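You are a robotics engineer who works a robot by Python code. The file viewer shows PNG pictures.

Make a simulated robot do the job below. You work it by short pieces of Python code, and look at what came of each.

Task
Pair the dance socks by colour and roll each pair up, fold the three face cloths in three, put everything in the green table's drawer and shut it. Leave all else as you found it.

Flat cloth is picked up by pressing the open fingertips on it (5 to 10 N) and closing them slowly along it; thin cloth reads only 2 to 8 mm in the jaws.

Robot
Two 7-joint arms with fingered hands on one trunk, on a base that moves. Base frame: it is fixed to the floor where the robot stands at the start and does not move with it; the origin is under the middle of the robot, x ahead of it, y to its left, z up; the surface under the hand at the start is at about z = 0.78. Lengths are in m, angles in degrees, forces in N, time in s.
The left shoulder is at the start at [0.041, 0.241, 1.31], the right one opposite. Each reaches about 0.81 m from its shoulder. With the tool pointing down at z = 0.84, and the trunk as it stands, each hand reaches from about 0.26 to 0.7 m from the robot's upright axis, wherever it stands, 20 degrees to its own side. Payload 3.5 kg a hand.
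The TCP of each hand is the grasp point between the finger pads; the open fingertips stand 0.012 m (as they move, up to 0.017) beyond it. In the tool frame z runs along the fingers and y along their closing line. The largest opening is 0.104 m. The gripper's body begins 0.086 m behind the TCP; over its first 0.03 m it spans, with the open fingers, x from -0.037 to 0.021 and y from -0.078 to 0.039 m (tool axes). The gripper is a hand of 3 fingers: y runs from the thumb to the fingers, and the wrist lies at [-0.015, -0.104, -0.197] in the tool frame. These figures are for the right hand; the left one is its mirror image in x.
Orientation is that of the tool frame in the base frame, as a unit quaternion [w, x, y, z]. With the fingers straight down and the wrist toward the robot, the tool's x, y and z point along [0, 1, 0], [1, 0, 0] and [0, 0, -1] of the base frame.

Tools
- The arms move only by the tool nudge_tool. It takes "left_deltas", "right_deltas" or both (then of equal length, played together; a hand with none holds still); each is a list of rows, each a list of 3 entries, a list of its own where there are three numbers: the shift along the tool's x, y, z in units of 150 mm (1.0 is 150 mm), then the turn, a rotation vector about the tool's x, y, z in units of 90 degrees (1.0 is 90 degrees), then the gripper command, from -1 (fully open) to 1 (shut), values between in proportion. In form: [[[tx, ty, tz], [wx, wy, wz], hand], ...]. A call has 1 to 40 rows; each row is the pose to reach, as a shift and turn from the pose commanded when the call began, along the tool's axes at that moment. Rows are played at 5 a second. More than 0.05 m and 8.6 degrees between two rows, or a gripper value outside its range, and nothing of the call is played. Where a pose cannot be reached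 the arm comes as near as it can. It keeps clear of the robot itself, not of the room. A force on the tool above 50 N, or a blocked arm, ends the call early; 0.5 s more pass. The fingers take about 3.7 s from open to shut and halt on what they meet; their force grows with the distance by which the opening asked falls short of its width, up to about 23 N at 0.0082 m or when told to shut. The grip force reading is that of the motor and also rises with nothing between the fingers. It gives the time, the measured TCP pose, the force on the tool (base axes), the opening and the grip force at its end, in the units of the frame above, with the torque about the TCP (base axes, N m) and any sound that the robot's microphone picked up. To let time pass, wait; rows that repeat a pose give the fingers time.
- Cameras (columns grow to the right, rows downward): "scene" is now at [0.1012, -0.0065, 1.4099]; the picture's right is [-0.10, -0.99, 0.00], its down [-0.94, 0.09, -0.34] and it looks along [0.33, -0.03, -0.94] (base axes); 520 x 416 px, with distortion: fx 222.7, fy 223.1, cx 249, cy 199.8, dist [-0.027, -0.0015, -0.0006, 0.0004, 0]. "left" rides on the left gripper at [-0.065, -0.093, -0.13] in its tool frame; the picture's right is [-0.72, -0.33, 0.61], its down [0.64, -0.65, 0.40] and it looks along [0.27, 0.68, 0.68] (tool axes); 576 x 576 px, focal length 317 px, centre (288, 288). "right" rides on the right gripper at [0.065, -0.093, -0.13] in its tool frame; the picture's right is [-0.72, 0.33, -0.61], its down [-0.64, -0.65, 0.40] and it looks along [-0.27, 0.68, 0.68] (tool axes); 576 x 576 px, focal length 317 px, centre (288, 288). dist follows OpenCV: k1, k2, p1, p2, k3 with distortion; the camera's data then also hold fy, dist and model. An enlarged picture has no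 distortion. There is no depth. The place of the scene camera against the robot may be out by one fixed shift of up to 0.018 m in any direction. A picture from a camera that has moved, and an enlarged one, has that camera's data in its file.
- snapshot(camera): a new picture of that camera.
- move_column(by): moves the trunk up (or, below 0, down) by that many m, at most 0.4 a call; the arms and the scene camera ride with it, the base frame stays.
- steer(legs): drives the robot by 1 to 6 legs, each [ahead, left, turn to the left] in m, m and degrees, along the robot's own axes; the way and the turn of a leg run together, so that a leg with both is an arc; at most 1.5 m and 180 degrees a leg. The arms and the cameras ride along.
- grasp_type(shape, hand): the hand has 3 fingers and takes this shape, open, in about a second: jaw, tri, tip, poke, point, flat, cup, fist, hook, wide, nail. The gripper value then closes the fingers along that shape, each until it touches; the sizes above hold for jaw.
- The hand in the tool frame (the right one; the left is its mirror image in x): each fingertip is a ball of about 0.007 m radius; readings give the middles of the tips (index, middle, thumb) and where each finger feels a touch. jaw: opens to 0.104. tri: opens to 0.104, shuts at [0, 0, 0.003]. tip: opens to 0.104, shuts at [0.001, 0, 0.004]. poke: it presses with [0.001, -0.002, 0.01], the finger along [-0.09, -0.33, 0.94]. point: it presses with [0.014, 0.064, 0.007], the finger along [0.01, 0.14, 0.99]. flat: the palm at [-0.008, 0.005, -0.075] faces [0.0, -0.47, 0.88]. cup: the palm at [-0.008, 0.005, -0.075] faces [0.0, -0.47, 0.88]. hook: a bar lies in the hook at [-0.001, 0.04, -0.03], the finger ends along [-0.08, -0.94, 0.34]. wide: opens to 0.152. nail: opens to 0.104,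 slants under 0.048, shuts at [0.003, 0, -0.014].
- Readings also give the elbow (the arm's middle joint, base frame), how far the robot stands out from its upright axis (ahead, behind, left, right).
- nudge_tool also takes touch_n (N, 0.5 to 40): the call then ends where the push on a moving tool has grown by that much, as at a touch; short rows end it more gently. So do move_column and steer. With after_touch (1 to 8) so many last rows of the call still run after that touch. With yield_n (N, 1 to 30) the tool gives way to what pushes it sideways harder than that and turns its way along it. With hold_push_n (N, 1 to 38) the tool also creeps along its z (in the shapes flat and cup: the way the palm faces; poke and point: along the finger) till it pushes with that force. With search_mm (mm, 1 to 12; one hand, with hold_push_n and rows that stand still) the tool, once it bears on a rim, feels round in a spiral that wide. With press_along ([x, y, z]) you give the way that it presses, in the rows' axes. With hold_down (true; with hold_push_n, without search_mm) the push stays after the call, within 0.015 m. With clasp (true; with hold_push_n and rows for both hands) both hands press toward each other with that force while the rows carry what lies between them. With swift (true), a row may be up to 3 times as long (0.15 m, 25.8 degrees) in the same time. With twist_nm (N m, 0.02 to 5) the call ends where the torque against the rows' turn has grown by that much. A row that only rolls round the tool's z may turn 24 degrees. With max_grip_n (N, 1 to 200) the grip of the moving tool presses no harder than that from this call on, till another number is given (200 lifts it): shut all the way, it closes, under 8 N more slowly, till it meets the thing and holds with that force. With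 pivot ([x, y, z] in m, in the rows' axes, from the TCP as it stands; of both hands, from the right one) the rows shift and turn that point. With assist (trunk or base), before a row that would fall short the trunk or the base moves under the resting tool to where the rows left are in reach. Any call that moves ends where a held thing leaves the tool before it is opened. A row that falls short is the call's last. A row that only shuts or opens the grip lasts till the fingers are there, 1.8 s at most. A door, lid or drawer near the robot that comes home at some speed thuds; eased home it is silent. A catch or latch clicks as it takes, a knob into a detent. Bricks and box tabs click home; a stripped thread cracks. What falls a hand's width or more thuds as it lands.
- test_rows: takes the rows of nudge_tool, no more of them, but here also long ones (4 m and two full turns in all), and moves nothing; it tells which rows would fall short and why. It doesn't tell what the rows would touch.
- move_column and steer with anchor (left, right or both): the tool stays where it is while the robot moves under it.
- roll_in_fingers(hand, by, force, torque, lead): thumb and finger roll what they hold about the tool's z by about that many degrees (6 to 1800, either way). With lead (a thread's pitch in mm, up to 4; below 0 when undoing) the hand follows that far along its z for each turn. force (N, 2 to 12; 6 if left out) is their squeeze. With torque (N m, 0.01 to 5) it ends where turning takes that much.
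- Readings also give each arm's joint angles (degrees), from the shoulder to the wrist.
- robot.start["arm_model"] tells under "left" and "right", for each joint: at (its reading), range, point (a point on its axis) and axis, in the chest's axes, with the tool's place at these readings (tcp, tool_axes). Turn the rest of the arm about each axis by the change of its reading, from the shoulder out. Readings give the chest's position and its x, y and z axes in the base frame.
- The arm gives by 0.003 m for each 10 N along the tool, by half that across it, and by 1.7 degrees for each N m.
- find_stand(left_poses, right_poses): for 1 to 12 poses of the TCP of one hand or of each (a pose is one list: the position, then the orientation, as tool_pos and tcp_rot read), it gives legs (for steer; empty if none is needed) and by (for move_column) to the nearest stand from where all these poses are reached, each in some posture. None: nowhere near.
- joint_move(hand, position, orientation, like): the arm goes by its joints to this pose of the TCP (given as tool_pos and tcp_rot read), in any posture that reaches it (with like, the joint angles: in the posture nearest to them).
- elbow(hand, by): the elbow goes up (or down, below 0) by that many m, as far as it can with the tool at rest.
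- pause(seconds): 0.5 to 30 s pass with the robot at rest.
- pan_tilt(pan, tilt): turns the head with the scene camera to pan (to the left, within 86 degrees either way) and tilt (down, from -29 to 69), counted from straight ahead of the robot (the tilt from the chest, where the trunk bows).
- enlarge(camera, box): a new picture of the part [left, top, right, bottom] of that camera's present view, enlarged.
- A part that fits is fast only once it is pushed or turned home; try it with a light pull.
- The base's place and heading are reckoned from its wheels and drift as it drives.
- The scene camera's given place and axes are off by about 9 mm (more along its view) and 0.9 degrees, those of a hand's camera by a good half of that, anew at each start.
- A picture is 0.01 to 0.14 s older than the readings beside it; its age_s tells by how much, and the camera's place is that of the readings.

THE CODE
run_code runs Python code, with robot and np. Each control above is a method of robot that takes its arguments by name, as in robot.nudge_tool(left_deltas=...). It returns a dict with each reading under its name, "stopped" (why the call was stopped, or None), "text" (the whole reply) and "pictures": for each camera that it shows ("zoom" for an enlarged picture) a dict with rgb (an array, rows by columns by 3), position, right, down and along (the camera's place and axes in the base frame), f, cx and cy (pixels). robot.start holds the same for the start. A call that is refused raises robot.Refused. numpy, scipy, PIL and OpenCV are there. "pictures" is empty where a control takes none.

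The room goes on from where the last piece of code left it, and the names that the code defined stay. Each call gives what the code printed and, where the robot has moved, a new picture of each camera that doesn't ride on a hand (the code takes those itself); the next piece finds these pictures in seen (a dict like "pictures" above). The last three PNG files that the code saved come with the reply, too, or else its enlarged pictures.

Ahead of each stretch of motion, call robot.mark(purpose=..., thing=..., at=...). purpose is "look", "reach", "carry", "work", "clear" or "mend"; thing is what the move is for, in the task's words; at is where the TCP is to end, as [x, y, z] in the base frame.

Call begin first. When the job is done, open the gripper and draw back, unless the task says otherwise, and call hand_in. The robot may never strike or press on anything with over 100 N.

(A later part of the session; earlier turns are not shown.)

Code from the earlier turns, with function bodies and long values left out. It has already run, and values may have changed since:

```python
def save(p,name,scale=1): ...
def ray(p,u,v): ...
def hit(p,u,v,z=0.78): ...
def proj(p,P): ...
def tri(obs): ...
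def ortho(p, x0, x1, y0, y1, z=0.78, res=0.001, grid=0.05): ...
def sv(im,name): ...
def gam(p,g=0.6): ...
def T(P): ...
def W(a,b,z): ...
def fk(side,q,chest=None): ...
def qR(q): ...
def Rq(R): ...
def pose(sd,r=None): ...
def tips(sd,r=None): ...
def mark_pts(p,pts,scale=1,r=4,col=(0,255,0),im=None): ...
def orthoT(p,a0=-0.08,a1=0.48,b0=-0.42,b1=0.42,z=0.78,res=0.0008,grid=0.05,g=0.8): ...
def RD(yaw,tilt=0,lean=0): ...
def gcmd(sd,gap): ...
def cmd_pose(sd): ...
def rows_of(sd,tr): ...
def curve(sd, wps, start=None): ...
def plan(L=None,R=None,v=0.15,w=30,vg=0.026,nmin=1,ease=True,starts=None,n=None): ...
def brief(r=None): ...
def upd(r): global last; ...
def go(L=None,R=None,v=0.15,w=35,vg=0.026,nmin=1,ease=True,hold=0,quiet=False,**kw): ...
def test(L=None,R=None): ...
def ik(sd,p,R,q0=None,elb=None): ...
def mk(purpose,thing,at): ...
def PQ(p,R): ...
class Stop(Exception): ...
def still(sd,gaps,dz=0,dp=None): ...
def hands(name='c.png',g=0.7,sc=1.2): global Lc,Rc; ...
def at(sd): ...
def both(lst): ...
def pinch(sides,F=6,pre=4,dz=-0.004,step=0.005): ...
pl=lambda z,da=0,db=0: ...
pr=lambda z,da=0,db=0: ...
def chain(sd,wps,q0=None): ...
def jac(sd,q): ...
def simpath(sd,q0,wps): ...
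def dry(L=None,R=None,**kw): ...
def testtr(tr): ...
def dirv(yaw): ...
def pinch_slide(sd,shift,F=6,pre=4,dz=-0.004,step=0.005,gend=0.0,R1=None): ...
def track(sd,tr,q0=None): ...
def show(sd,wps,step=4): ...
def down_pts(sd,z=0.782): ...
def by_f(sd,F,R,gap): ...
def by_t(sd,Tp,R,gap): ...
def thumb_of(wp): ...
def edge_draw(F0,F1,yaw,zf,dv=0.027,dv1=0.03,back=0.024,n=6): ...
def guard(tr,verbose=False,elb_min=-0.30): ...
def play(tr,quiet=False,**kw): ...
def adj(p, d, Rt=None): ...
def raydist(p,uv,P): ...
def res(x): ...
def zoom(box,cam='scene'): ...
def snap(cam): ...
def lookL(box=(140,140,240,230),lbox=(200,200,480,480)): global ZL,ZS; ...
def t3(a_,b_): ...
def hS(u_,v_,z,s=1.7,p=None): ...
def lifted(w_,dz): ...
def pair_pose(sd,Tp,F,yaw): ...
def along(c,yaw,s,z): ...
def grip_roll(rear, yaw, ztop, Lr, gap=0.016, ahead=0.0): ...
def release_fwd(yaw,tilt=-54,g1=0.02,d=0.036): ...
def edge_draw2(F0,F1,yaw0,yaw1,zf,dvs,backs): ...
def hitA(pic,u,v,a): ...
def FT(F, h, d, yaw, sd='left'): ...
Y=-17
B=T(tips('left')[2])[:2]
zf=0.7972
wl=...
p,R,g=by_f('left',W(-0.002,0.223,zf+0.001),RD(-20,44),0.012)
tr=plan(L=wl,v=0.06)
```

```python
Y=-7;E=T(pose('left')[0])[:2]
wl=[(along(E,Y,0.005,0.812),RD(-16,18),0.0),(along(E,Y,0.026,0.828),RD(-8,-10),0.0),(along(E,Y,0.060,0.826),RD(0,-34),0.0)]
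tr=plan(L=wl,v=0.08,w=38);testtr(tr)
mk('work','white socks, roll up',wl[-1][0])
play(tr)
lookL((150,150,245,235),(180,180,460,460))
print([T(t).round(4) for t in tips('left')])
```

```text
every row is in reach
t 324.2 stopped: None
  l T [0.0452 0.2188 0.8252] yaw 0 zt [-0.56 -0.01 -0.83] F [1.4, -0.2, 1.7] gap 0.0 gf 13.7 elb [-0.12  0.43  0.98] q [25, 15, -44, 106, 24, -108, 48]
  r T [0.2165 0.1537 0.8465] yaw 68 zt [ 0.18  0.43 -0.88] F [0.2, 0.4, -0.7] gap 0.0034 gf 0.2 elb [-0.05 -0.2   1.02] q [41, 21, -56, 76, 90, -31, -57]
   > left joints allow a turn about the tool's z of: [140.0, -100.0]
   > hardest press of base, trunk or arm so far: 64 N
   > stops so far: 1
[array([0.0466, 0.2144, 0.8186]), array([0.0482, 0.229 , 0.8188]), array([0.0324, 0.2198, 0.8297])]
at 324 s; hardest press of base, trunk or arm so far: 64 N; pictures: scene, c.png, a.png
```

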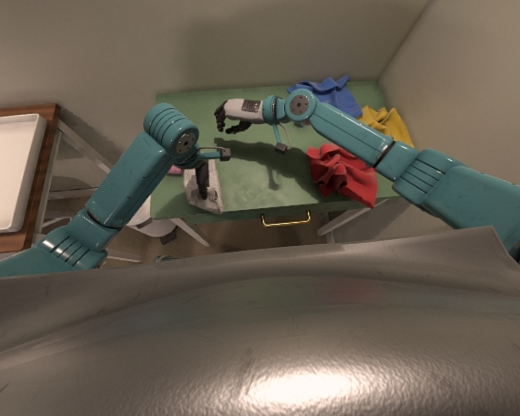

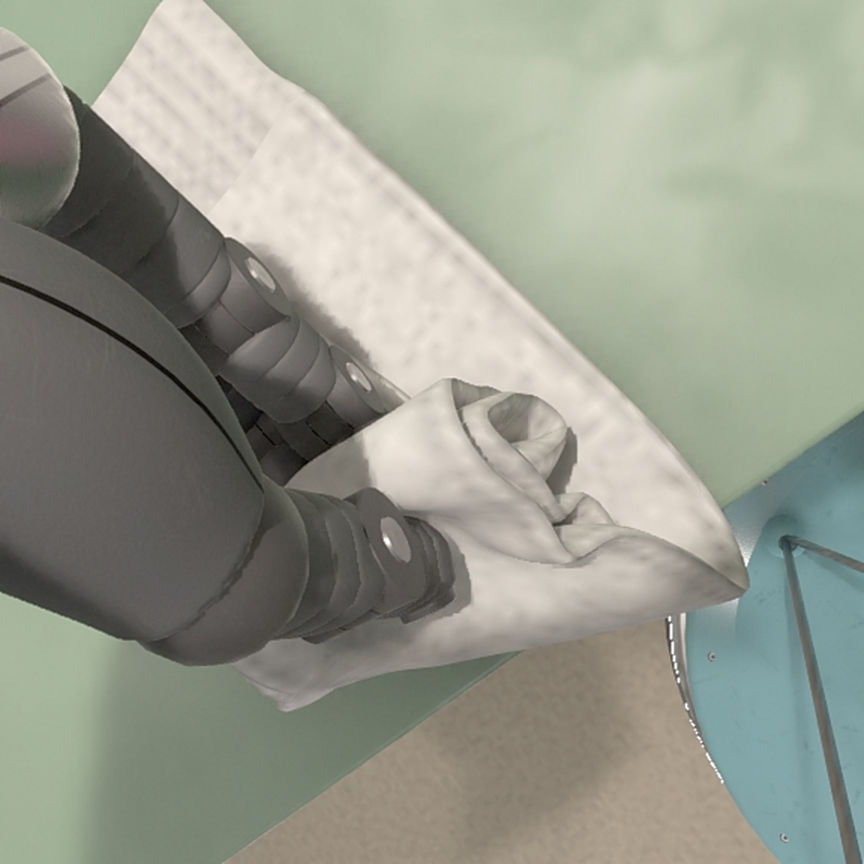

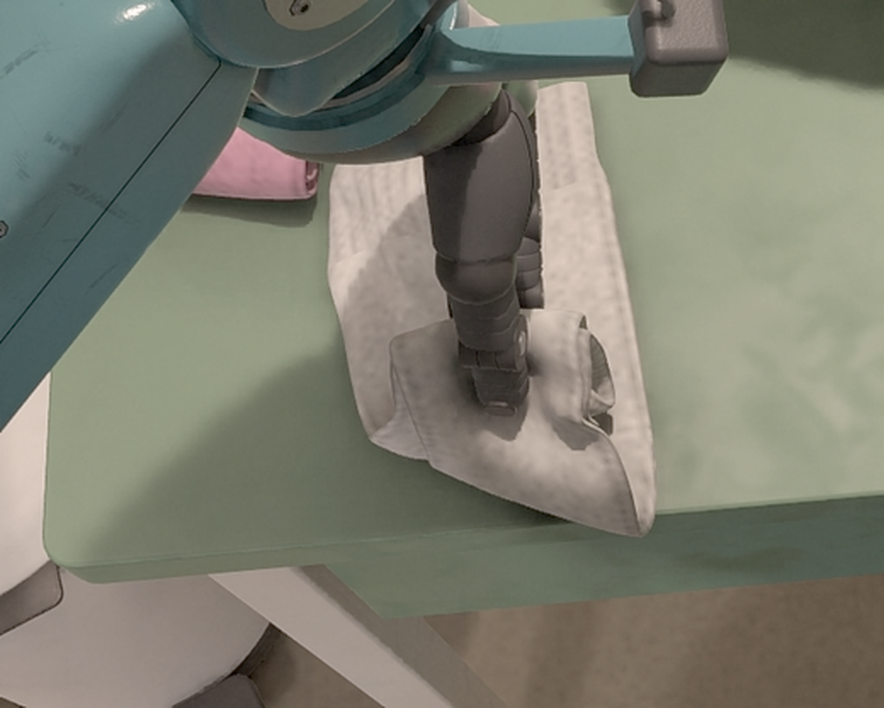

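```python
Y=0;B=T(tips('left')[2])[:2]
wl=[by_t('left',along(B,Y,0.006,0.826),RD(Y,-20),0.021),
    by_t('left',along(B,Y,0.015,0.817),RD(Y,-2),0.036),
    by_t('left',along(B,Y,0.022,0.807),RD(Y,18),0.042)]
for p,R,g in wl: print(T(p+R@np.array([0.002,g/2+0.0073,0.0037])).round(3))
tr=plan(L=wl,v=0.06,w=35);testtr(tr)
mk('work','white socks, roll up',wl[-1][0])
play(tr)
lookL((150,150,245,235),(180,180,460,460))
print([T(t).round(4) for t in tips('left')])
```

```text
[0.072 0.222 0.813]
[0.099 0.222 0.814]
[0.109 0.222 0.824]
every row is in reach
t 327.1 stopped: None
  l T [0.0801 0.2199 0.819 ] yaw -0 zt [ 0.31  0.   -0.95] F [0.2, 0.9, 0.6] gap 0.0414 gf 0.0 elb [-0.2   0.49  0.97] q [10, 27, -62, 119, -34, -74, 70]
  r T [0.2164 0.1537 0.8464] yaw 68 zt [ 0.18  0.44 -0.88] F [0.0, 0.2, -1.0] gap 0.0034 gf 0.1 elb [-0.05 -0.2   1.02] q [41, 21, -56, 76, 90, -31, -57]
   > left joints allow a turn about the tool's z of: [310.0, -60.0]
   > hardest press of base, trunk or arm so far: 64 N
   > stops so far: 1
[array([0.1077, 0.2138, 0.8233]), array([0.1082, 0.2307, 0.8235]), array([0.0535, 0.2195, 0.8069])]
at 327 s; hardest press of base, trunk or arm so far: 64 N; pictures: scene, c.png, a.png
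```

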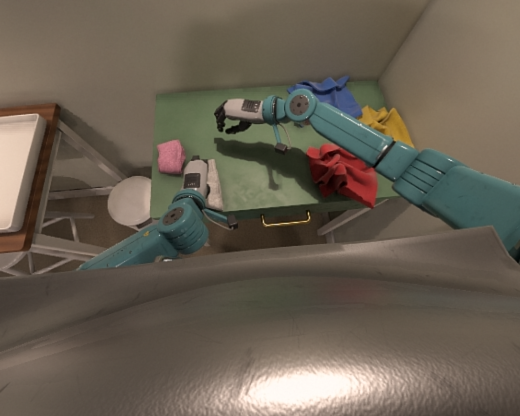

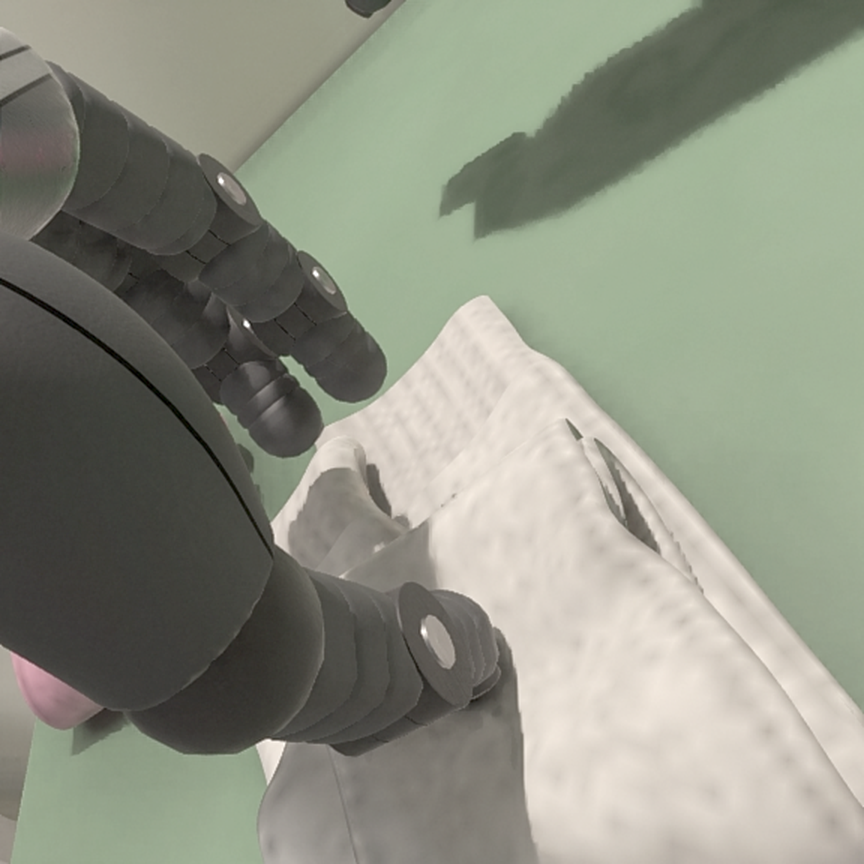

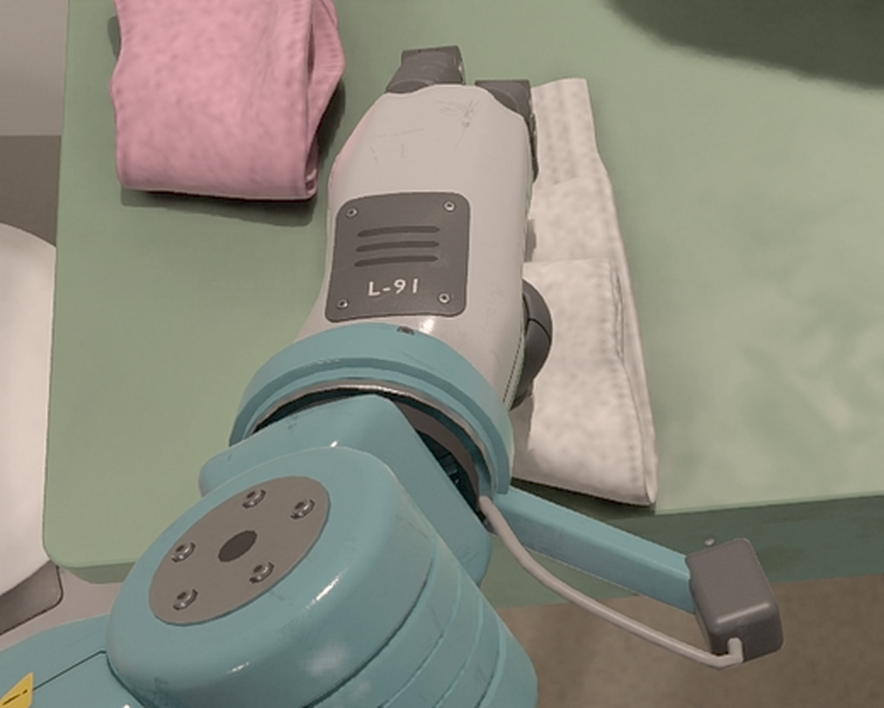

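```python
wl=[by_t('left',W(0.052,0.220,0.828),RD(-3,12),0.046),
    FT(W(0.075,0.219,0.836),0.068,0.004,-12),
    FT(W(0.053,0.220,0.826),0.072,0.010,-18),
    FT(W(0.052,0.220,0.812),0.072,0.014,-18)]
tr=plan(L=wl,v=0.08,w=35);testtr(tr)
mk('reach','white socks, the roll',wl[-1][0])
play(tr,quiet=True)
go(L=[FT(W(0.052,0.220,0.792),0.072,0.014,-18)],v=0.02,w=10,touch_n=3.5,ease=False)
lookL((150,150,245,235),(180,180,460,460))
print([T(t).round(4) for t in tips('left')])
```

```text
every row is in reach
t 330.7 stopped: stopped in row 5 (left hand): the force on the tool changed by as much as was asked; the commanded pose now lies on the row's line, as far along as the tool got
  l T [0.0176 0.2292 0.7989] yaw -18 zt [ 0.18 -0.06 -0.98] F [1.0, 1.7, 2.7] gap 0.0571 gf 0.1 elb [-0.22  0.54  1.  ] q [6, 39, -63, 126, -23, -61, 61]
  r T [0.2164 0.1538 0.8464] yaw 68 zt [ 0.18  0.43 -0.88] F [-0.4, 0.6, -1.4] gap 0.0034 gf 0.0 elb [-0.05 -0.2   1.02] q [41, 21, -56, 76, 90, -31, -57]
   > left joints allow a turn about the tool's z of: [90.0, -70.0]
   > hardest press of base, trunk or arm so far: 64 N
   > stops so far: 1
   > stopped in row 5 (left hand): the force on the tool changed by as much as was asked; the commanded pose now lies on the row's line, as far along as the tool got
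[array([0.05  , 0.2124, 0.8019]), array([0.0561, 0.2284, 0.8013]), array([-0.0166,  0.2406,  0.7882])]
at 331 s; hardest press of base, trunk or arm so far: 64 N; pictures: scene, c.png, a.png
```

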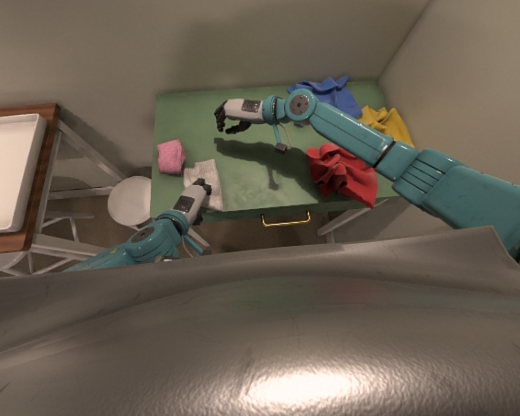

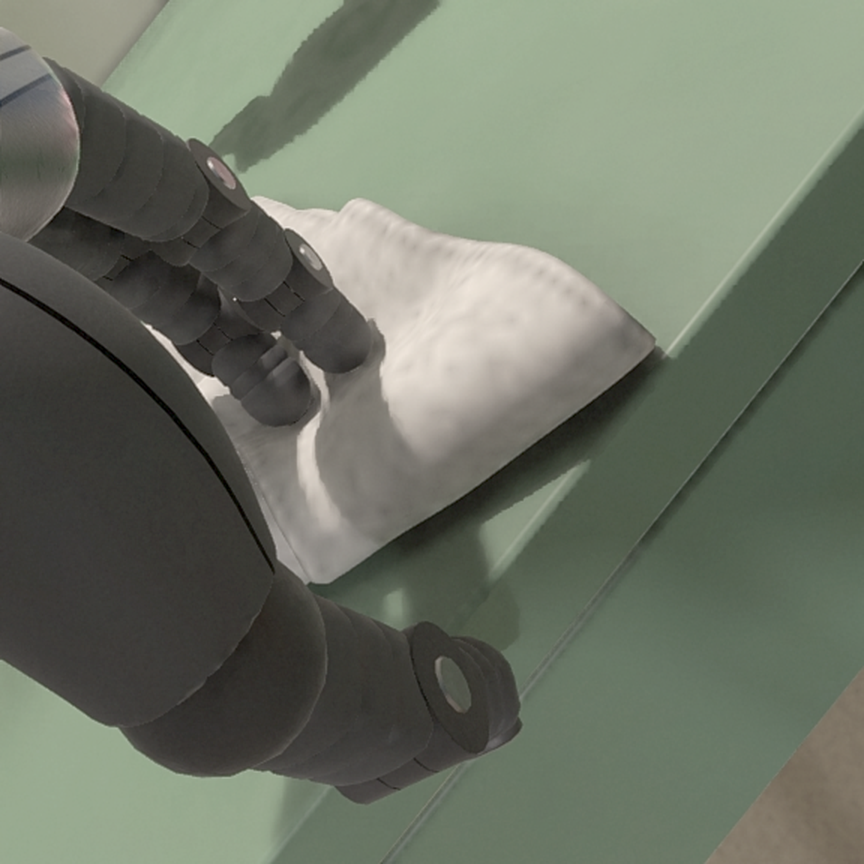

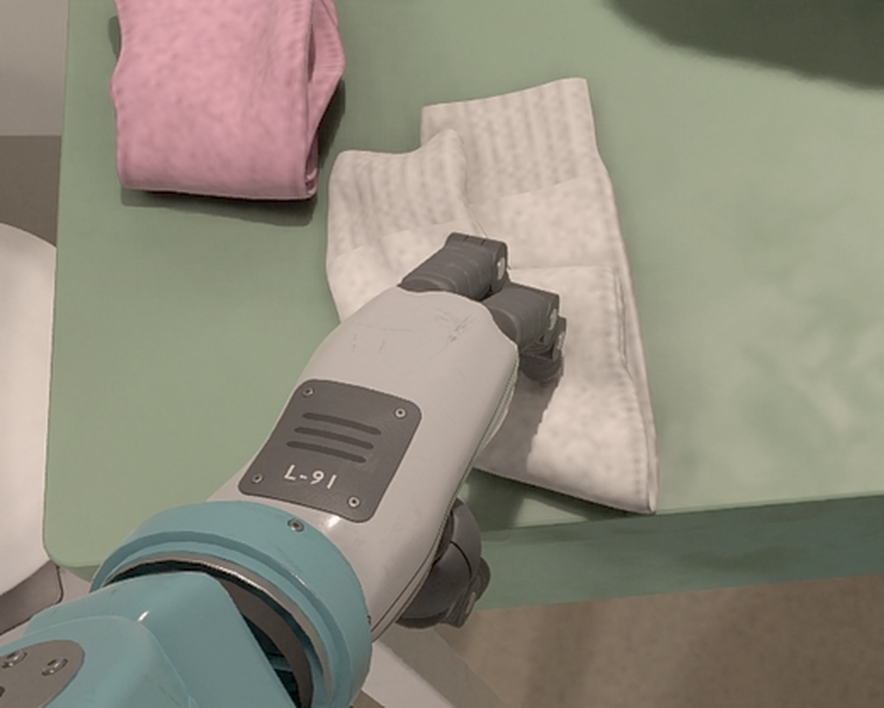

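```python
zf=0.8008
wl=[FT(W(0.042,0.221,zf),0.064,0.030,-18),
    FT(W(0.026,0.222,zf),0.049,0.044,-18),
    FT(W(0.011,0.222,zf),0.031,0.039,-18),
    by_f('left',W(0.003,0.223,zf),RD(-18,46),0.022)]
p,R,g=by_f('left',W(-0.001,0.224,zf+0.002),RD(-18,44),0.015);wl.append((p,R,0.0))
tr=plan(L=wl,v=0.06);print(len(tr['left']));testtr(tr)
tr['left']+=[tr['left'][-1]]*2
mk('work','white socks, roll up',wl[-1][0])
play(tr)
lookL((150,150,245,235),(180,180,460,460))
print([T(t).round(4) for t in tips('left')])
```

```text
16
every row is in reach
t 335.2 stopped: None
  l T [-0.0149  0.2265  0.7959] yaw -18 zt [ 0.66 -0.22 -0.72] F [1.8, 1.3, -0.2] gap 0.0 gf 13.9 elb [-0.3   0.53  1.  ] q [-11, 38, -64, 107, -97, -51, 113]
  r T [0.2165 0.1537 0.8464] yaw 68 zt [ 0.18  0.43 -0.88] F [-0.3, 0.4, -1.5] gap 0.0034 gf 0.2 elb [-0.05 -0.2   1.02] q [41, 21, -56, 76, 90, -31, -57]
   > left_mean force: [1.74, 1.19, -0.28]
   > right_mean force: [-0.44, 0.5, -1.33]
   > left joints allow a turn about the tool's z of: [210.0, -40.0]
   > hardest press of base, trunk or arm so far: 64 N
   > stops so far: 1
[array([-0.0097,  0.2168,  0.7961]), array([-0.0063,  0.2349,  0.7944]), array([-0.0185,  0.2272,  0.7866])]
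at 335 s; hardest press of base, trunk or arm so far: 64 N; pictures: scene, c.png, a.png
```

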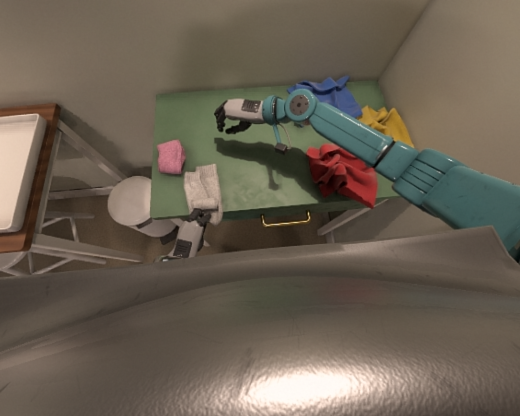

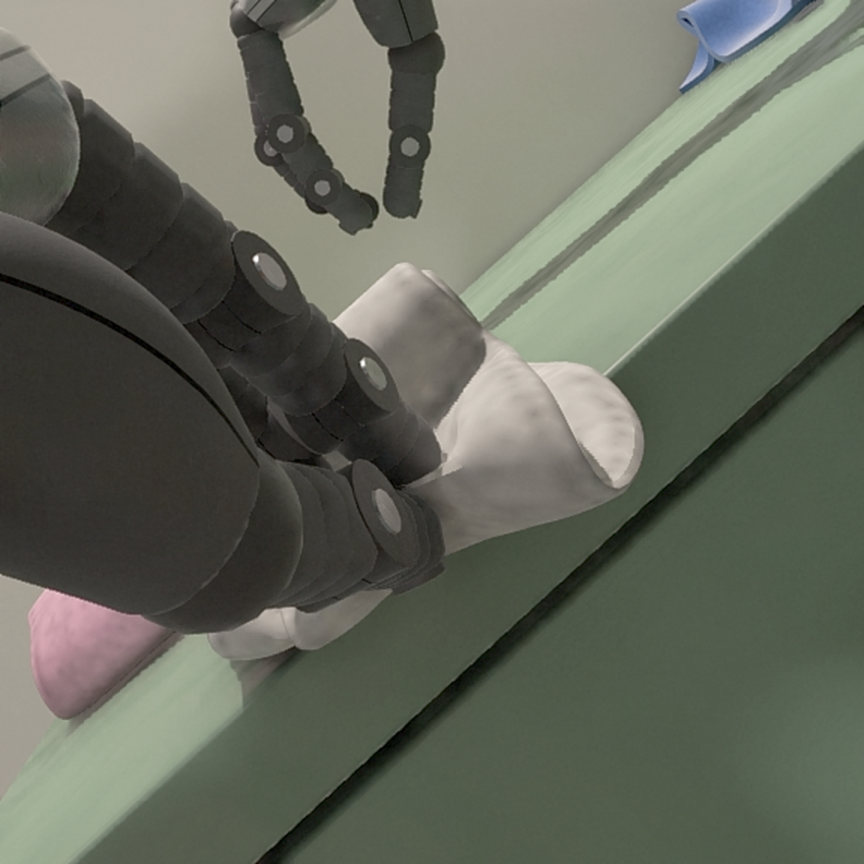

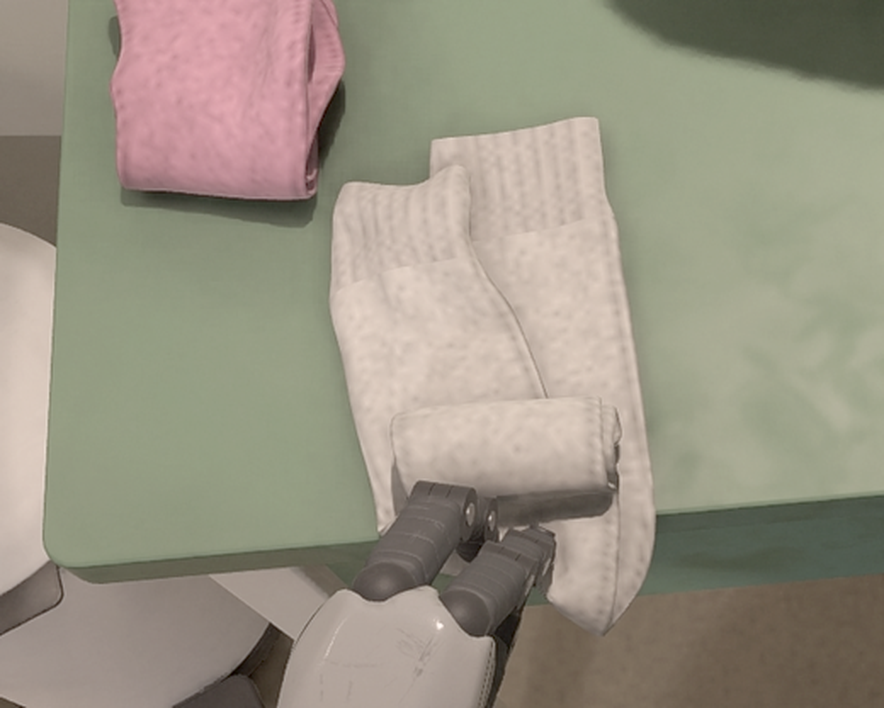

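```python
Y=3;E=T(pose('left')[0])[:2]
wl=[(along(E,Y,0.004,0.810),RD(-15,30),0.0),(along(E,Y,0.022,0.828),RD(-10,10),0.0),(along(E,Y,0.056,0.837),RD(-5,-16),0.0),(along(E,Y,0.094,0.826),RD(-2,-38),0.0)]
tr=plan(L=wl,v=0.07,w=36);testtr(tr)
mk('work','white socks, roll up',wl[-1][0])
play(tr)
lookL((150,150,245,235),(180,180,460,460))
print([T(t).round(4) for t in tips('left')])
```

```text
every row is in reach
t 338.9 stopped: None
  l T [0.0796 0.2313 0.8254] yaw -2 zt [-0.62  0.02 -0.78] F [1.3, 0.1, 2.1] gap 0.0 gf 13.3 elb [-0.09  0.42  0.99] q [31, 12, -40, 96, 27, -108, 40]
  r T [0.2164 0.1538 0.8462] yaw 68 zt [ 0.18  0.44 -0.88] F [-0.4, 0.8, -0.8] gap 0.0034 gf 0.1 elb [-0.05 -0.2   1.02] q [41, 21, -56, 76, 90, -31, -57]
   > left joints allow a turn about the tool's z of: [110.0, -80.0]
   > hardest press of base, trunk or arm so far: 64 N
   > stops so far: 1
[array([0.0777, 0.2211, 0.8215]), array([0.0788, 0.2422, 0.8208]), array([0.0704, 0.2311, 0.8263])]
at 339 s; hardest press of base, trunk or arm so far: 64 N; pictures: scene, c.png, a.png
```

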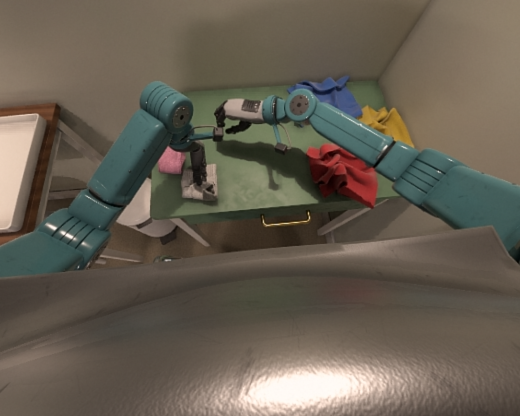

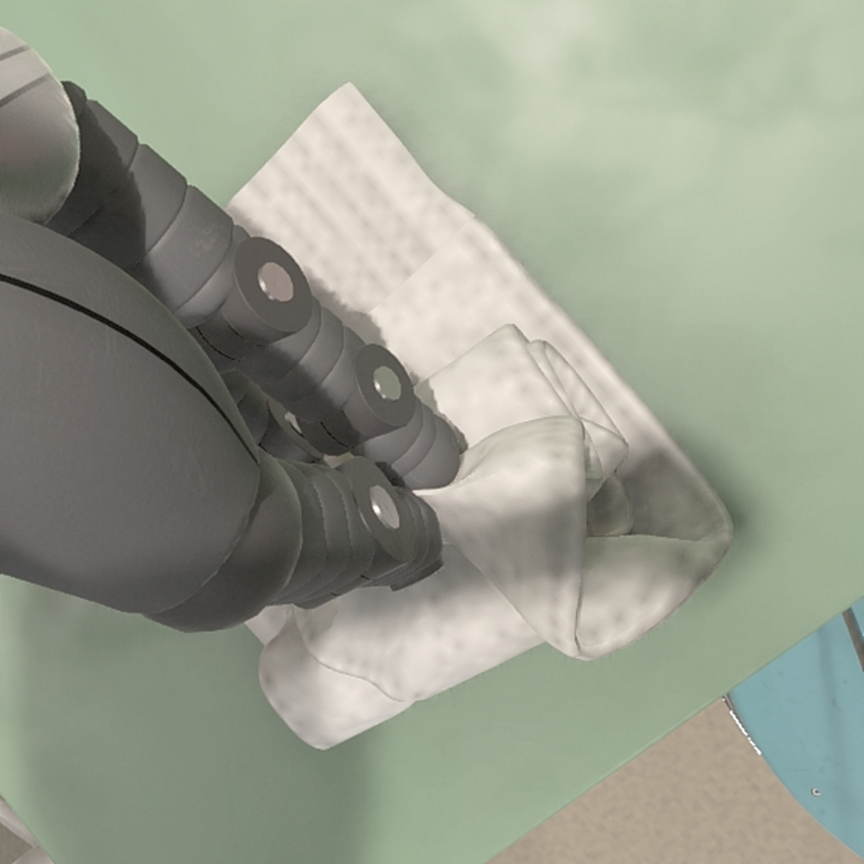

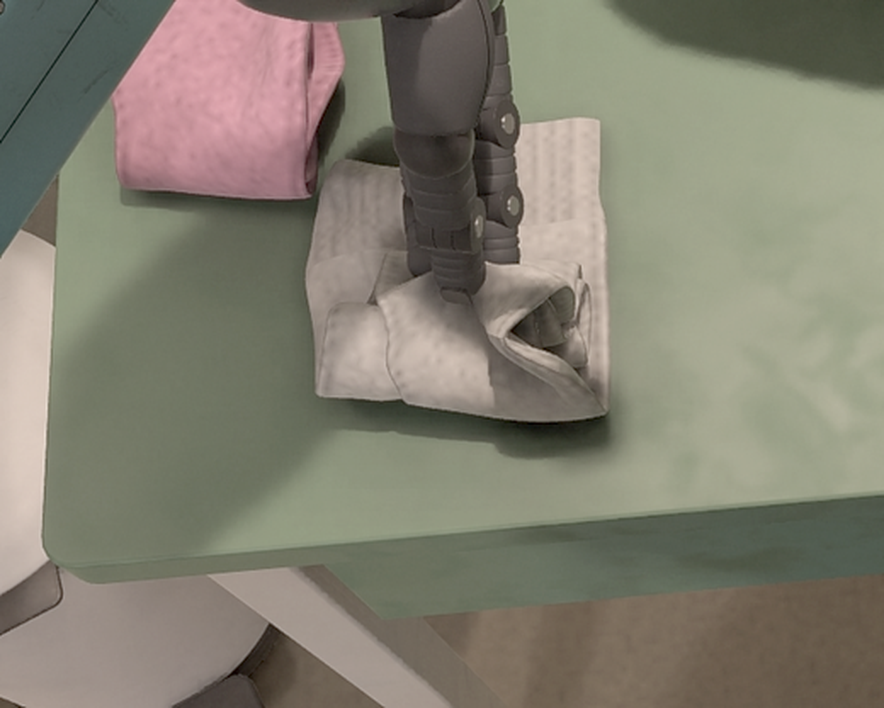

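```python
wl=[(along(E,Y,0.120,0.825),RD(-1,-42),0.0),(along(E,Y,0.146,0.817),RD(0,-45),0.0)]
tr=plan(L=wl,v=0.05,w=36);testtr(tr)
mk('work','white socks, roll up',wl[-1][0])
play(tr)
lookL((150,140,245,225),(180,180,460,460))
print([T(t).round(4) for t in tips('left')])
ZR=zoom((0,100,300,400),'right');save(gam(ZR,0.7),'b.png',1.3)
```

```text
every row is in reach
t 342.8 stopped: None
  l T [0.1309 0.234  0.8171] yaw -0 zt [-0.7   0.   -0.71] F [0.9, -0.5, 1.4] gap 0.0 gf 14.0 elb [-0.03  0.41  1.03] q [46, 12, -49, 73, 41, -100, 40]
  r T [0.2165 0.1539 0.8463] yaw 68 zt [ 0.18  0.44 -0.88] F [-0.4, 0.3, -0.1] gap 0.0034 gf 0.0 elb [-0.05 -0.2   1.02] q [41, 21, -56, 76, 90, -31, -57]
   > left joints allow a turn about the tool's z of: [80.0, -60.0]
   > hardest press of base, trunk or arm so far: 64 N
   > stops so far: 1
[array([0.1288, 0.2238, 0.8135]), array([0.1291, 0.2449, 0.8126]), array([0.1218, 0.2335, 0.8191])]
at 343 s; hardest press of base, trunk or arm so far: 64 N; pictures: scene, c.png, a.png, b.png
```

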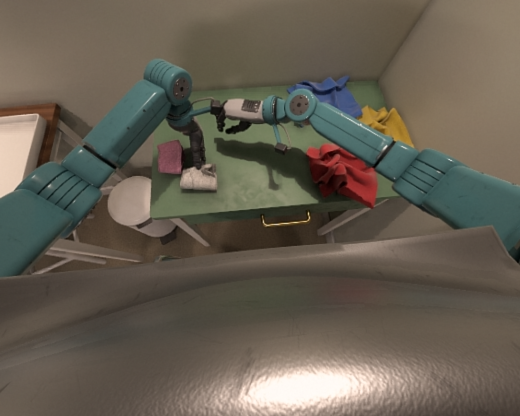

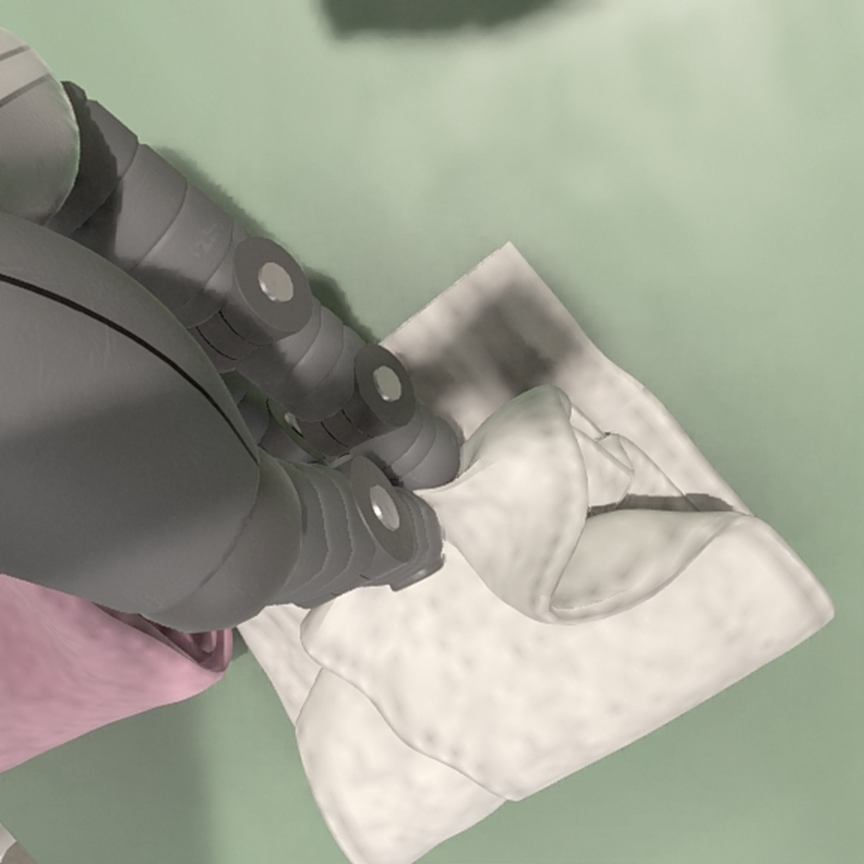

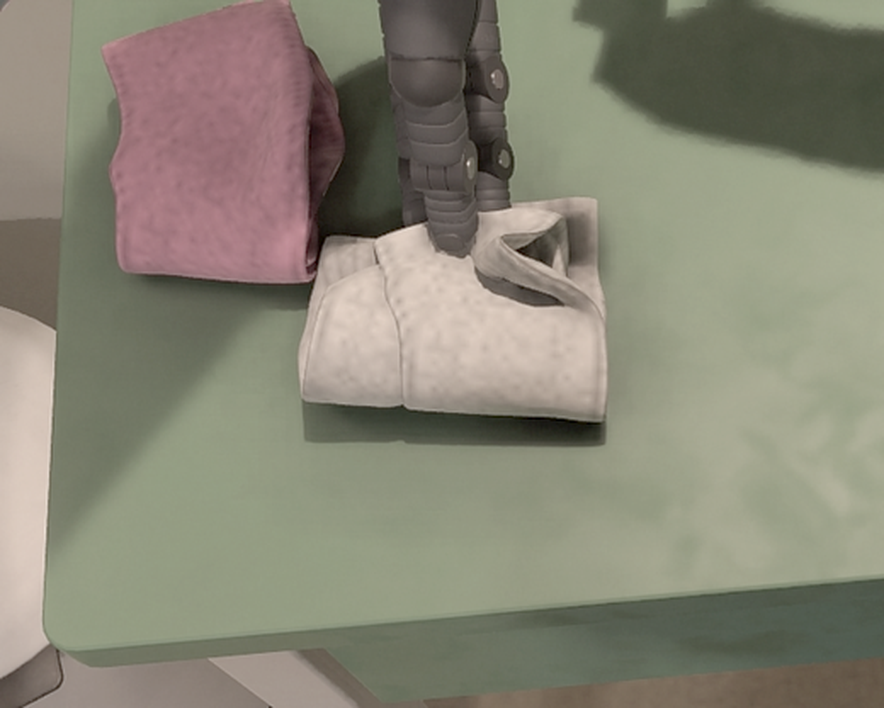

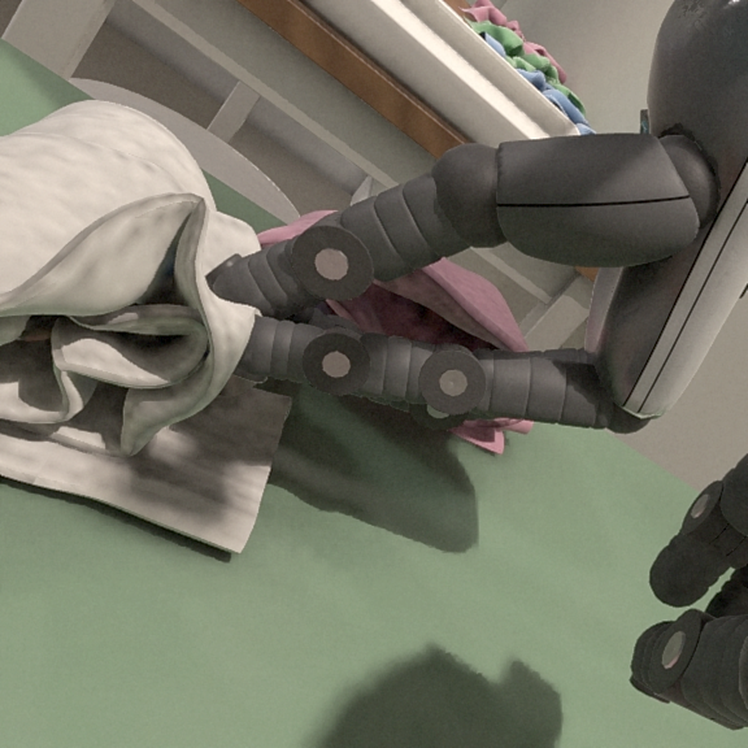

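```python
Y=0;B=T(tips('left')[2])[:2]
wl=[by_t('left',along(B,Y,0.007,0.816),RD(Y,-28),0.012),
    by_t('left',along(B,Y,0.012,0.812),RD(Y,-10),0.026),
    by_t('left',along(B,Y,0.014,0.830),RD(Y,-2),0.032),
    by_t('left',along(B,Y,0.020,0.875),RD(-8,0),0.034)]
for p,R,g in wl: print(T(p+R@np.array([0.002,g/2+0.0073,0.0037])).round(3))
tr=plan(L=wl,v=0.07,w=35);testtr(tr)
mk('clear','white socks',wl[-1][0])
play(tr)
lookL((150,140,245,225),(200,200,520,520))
ZR=zoom((0,100,300,400),'right');save(gam(ZR,0.7),'b.png',1.3)
```

```text
[0.152 0.235 0.802]
[0.174 0.235 0.804]
[0.183 0.235 0.827]
[0.191 0.229 0.874]
every row is in reach
t 347.4 stopped: None
  l T [0.1659 0.2304 0.8774] yaw -8 zt [-0.  0. -1.] F [0.4, 0.3, 0.6] gap 0.0321 gf 0.1 elb [-0.08  0.49  1.02] q [36, 27, -55, 113, 13, -83, 51]
  r T [0.2164 0.1538 0.8464] yaw 68 zt [ 0.18  0.43 -0.88] F [-0.4, 0.4, -0.2] gap 0.0034 gf 0.2 elb [-0.05 -0.2   1.02] q [41, 21, -56, 76, 90, -31, -57]
   > left joints allow a turn about the tool's z of: [220.0, -60.0]
   > hardest press of base, trunk or arm so far: 64 N
   > stops so far: 1
at 348 s; hardest press of base, trunk or arm so far: 64 N; pictures: scene, c.png, a.png, b.png
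```

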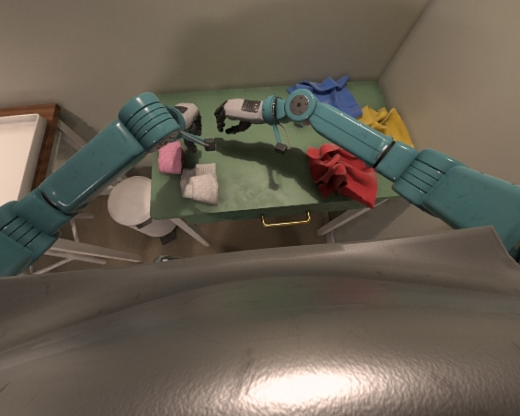

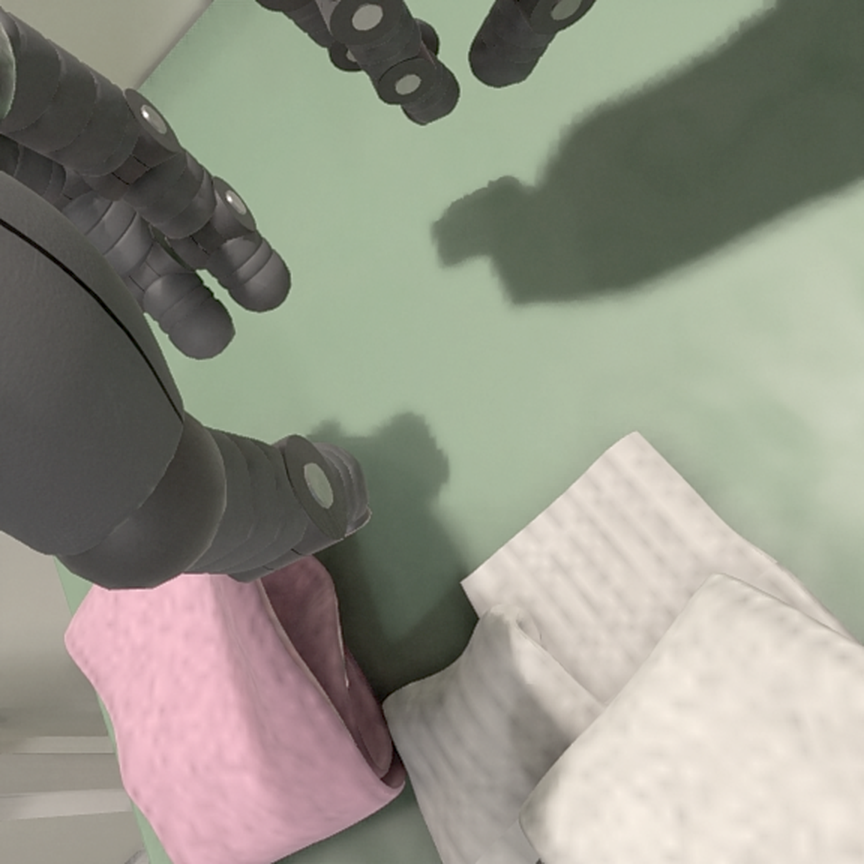

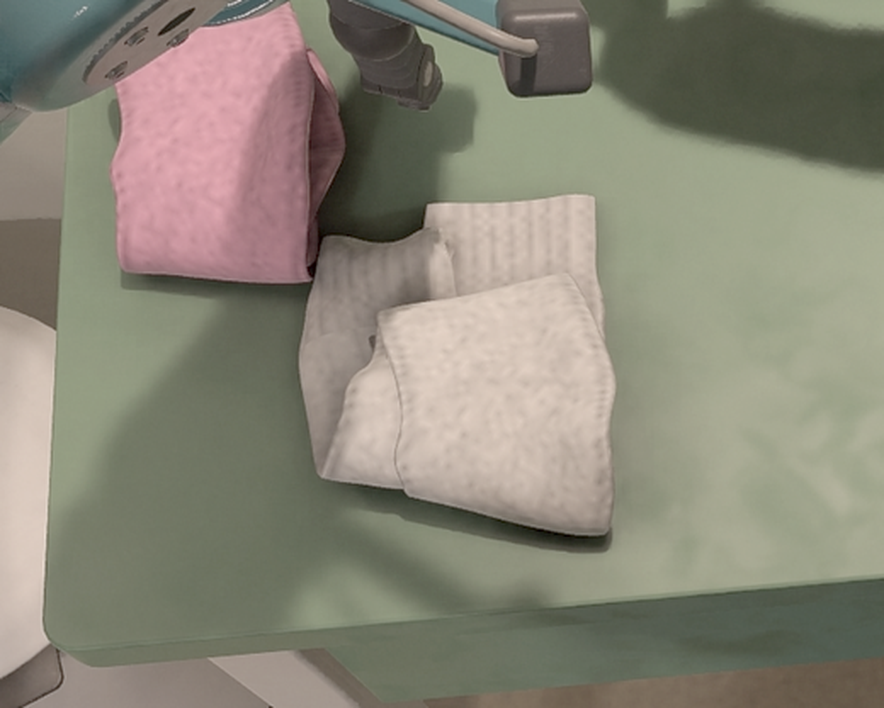

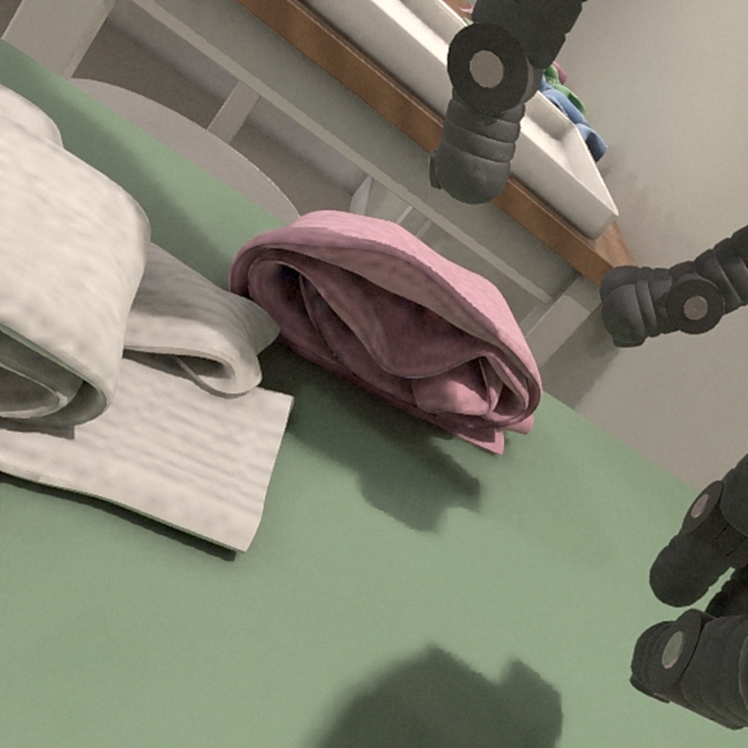

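```python
a_=snap('right');b_=snap('left')
im=np.hstack([gam(b_,0.7)['rgb'] if isinstance(gam(b_,0.7),dict) else gam(b_,0.7),gam(a_,0.7)['rgb'] if isinstance(gam(a_,0.7),dict) else gam(a_,0.7)])
sv(im,'c.png')
sv(orthoT(zoom([140,130,260,240]),-0.05,0.26,0.12,0.40,0.795,0.0004),'b.png')
```

```text
at 348 s; hardest press of base, trunk or arm so far: 64 N; pictures: c.png, b.png
```

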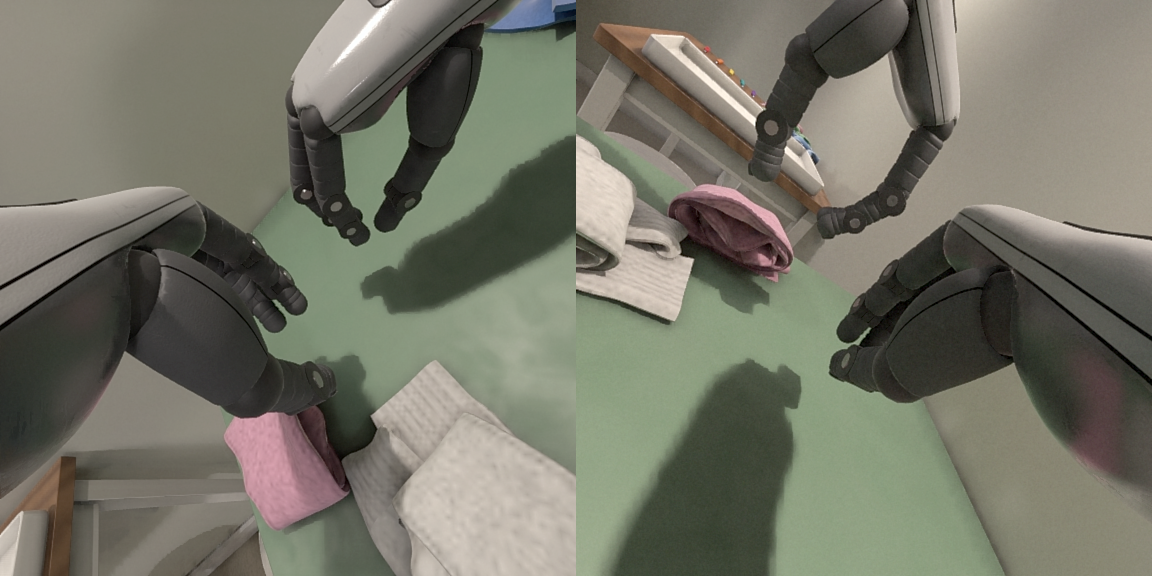

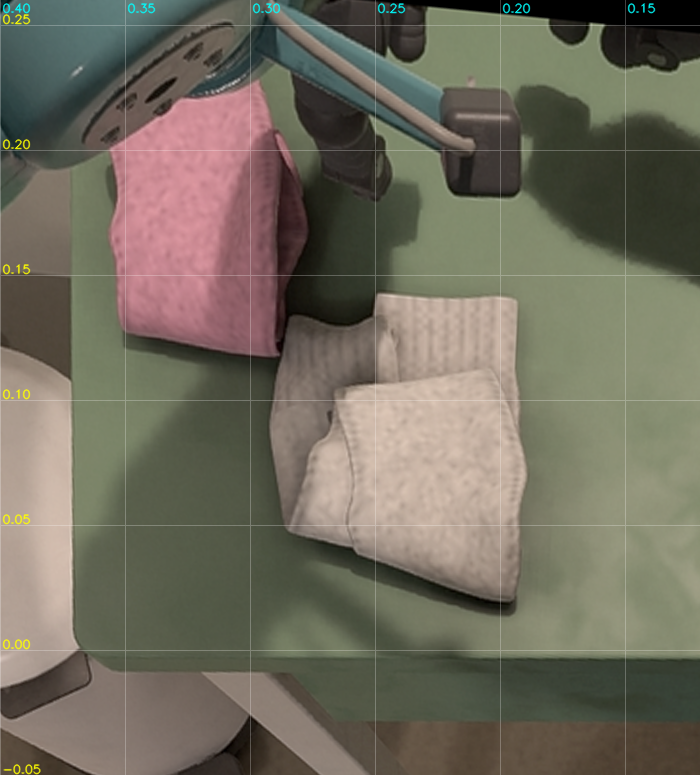

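```python
wl=[FT(W(0.13,0.228,0.862),0.058,0.0,-12),
    FT(W(0.080,0.228,0.838),0.066,0.002,-16),
    FT(W(0.079,0.228,0.818),0.066,0.002,-16)]
tr=plan(L=wl,v=0.10,w=35);testtr(tr)
mk('mend','white socks, finish the roll',wl[-1][0])
play(tr,quiet=True)
go(L=[FT(W(0.079,0.228,0.792),0.066,-0.001,-16)],v=0.02,w=10,touch_n=5,ease=False)
lookL((150,140,245,225),(180,180,460,460))
print([T(t).round(4) for t in tips('left')])
```

```text
every row is in reach
t 351.7 stopped: stopped in row 7 (left hand): the force on the tool changed by as much as was asked; the commanded pose now lies on the row's line, as far along as the tool got
  l T [0.0475 0.2345 0.8046] yaw -16 zt [-0.01 -0.   -1.  ] F [1.1, 1.3, 3.6] gap 0.0506 gf 0.0 elb [-0.16  0.53  1.  ] q [19, 37, -63, 123, -1, -73, 56]
  r T [0.2163 0.1539 0.8464] yaw 68 zt [ 0.18  0.43 -0.88] F [-0.7, 0.4, 0.0] gap 0.0034 gf 0.0 elb [-0.05 -0.19  1.02] q [41, 21, -56, 76, 90, -31, -57]
   > left joints allow a turn about the tool's z of: [260.0, -80.0]
   > hardest press of base, trunk or arm so far: 64 N
   > stops so far: 1
   > stopped in row 7 (left hand): the force on the tool changed by as much as was asked; the commanded pose now lies on the row's line, as far along as the tool got
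[array([0.0768, 0.22  , 0.7998]), array([0.081 , 0.2349, 0.7996]), array([0.0158, 0.2437, 0.8016])]
at 352 s; hardest press of base, trunk or arm so far: 64 N; pictures: scene, c.png, a.png
```

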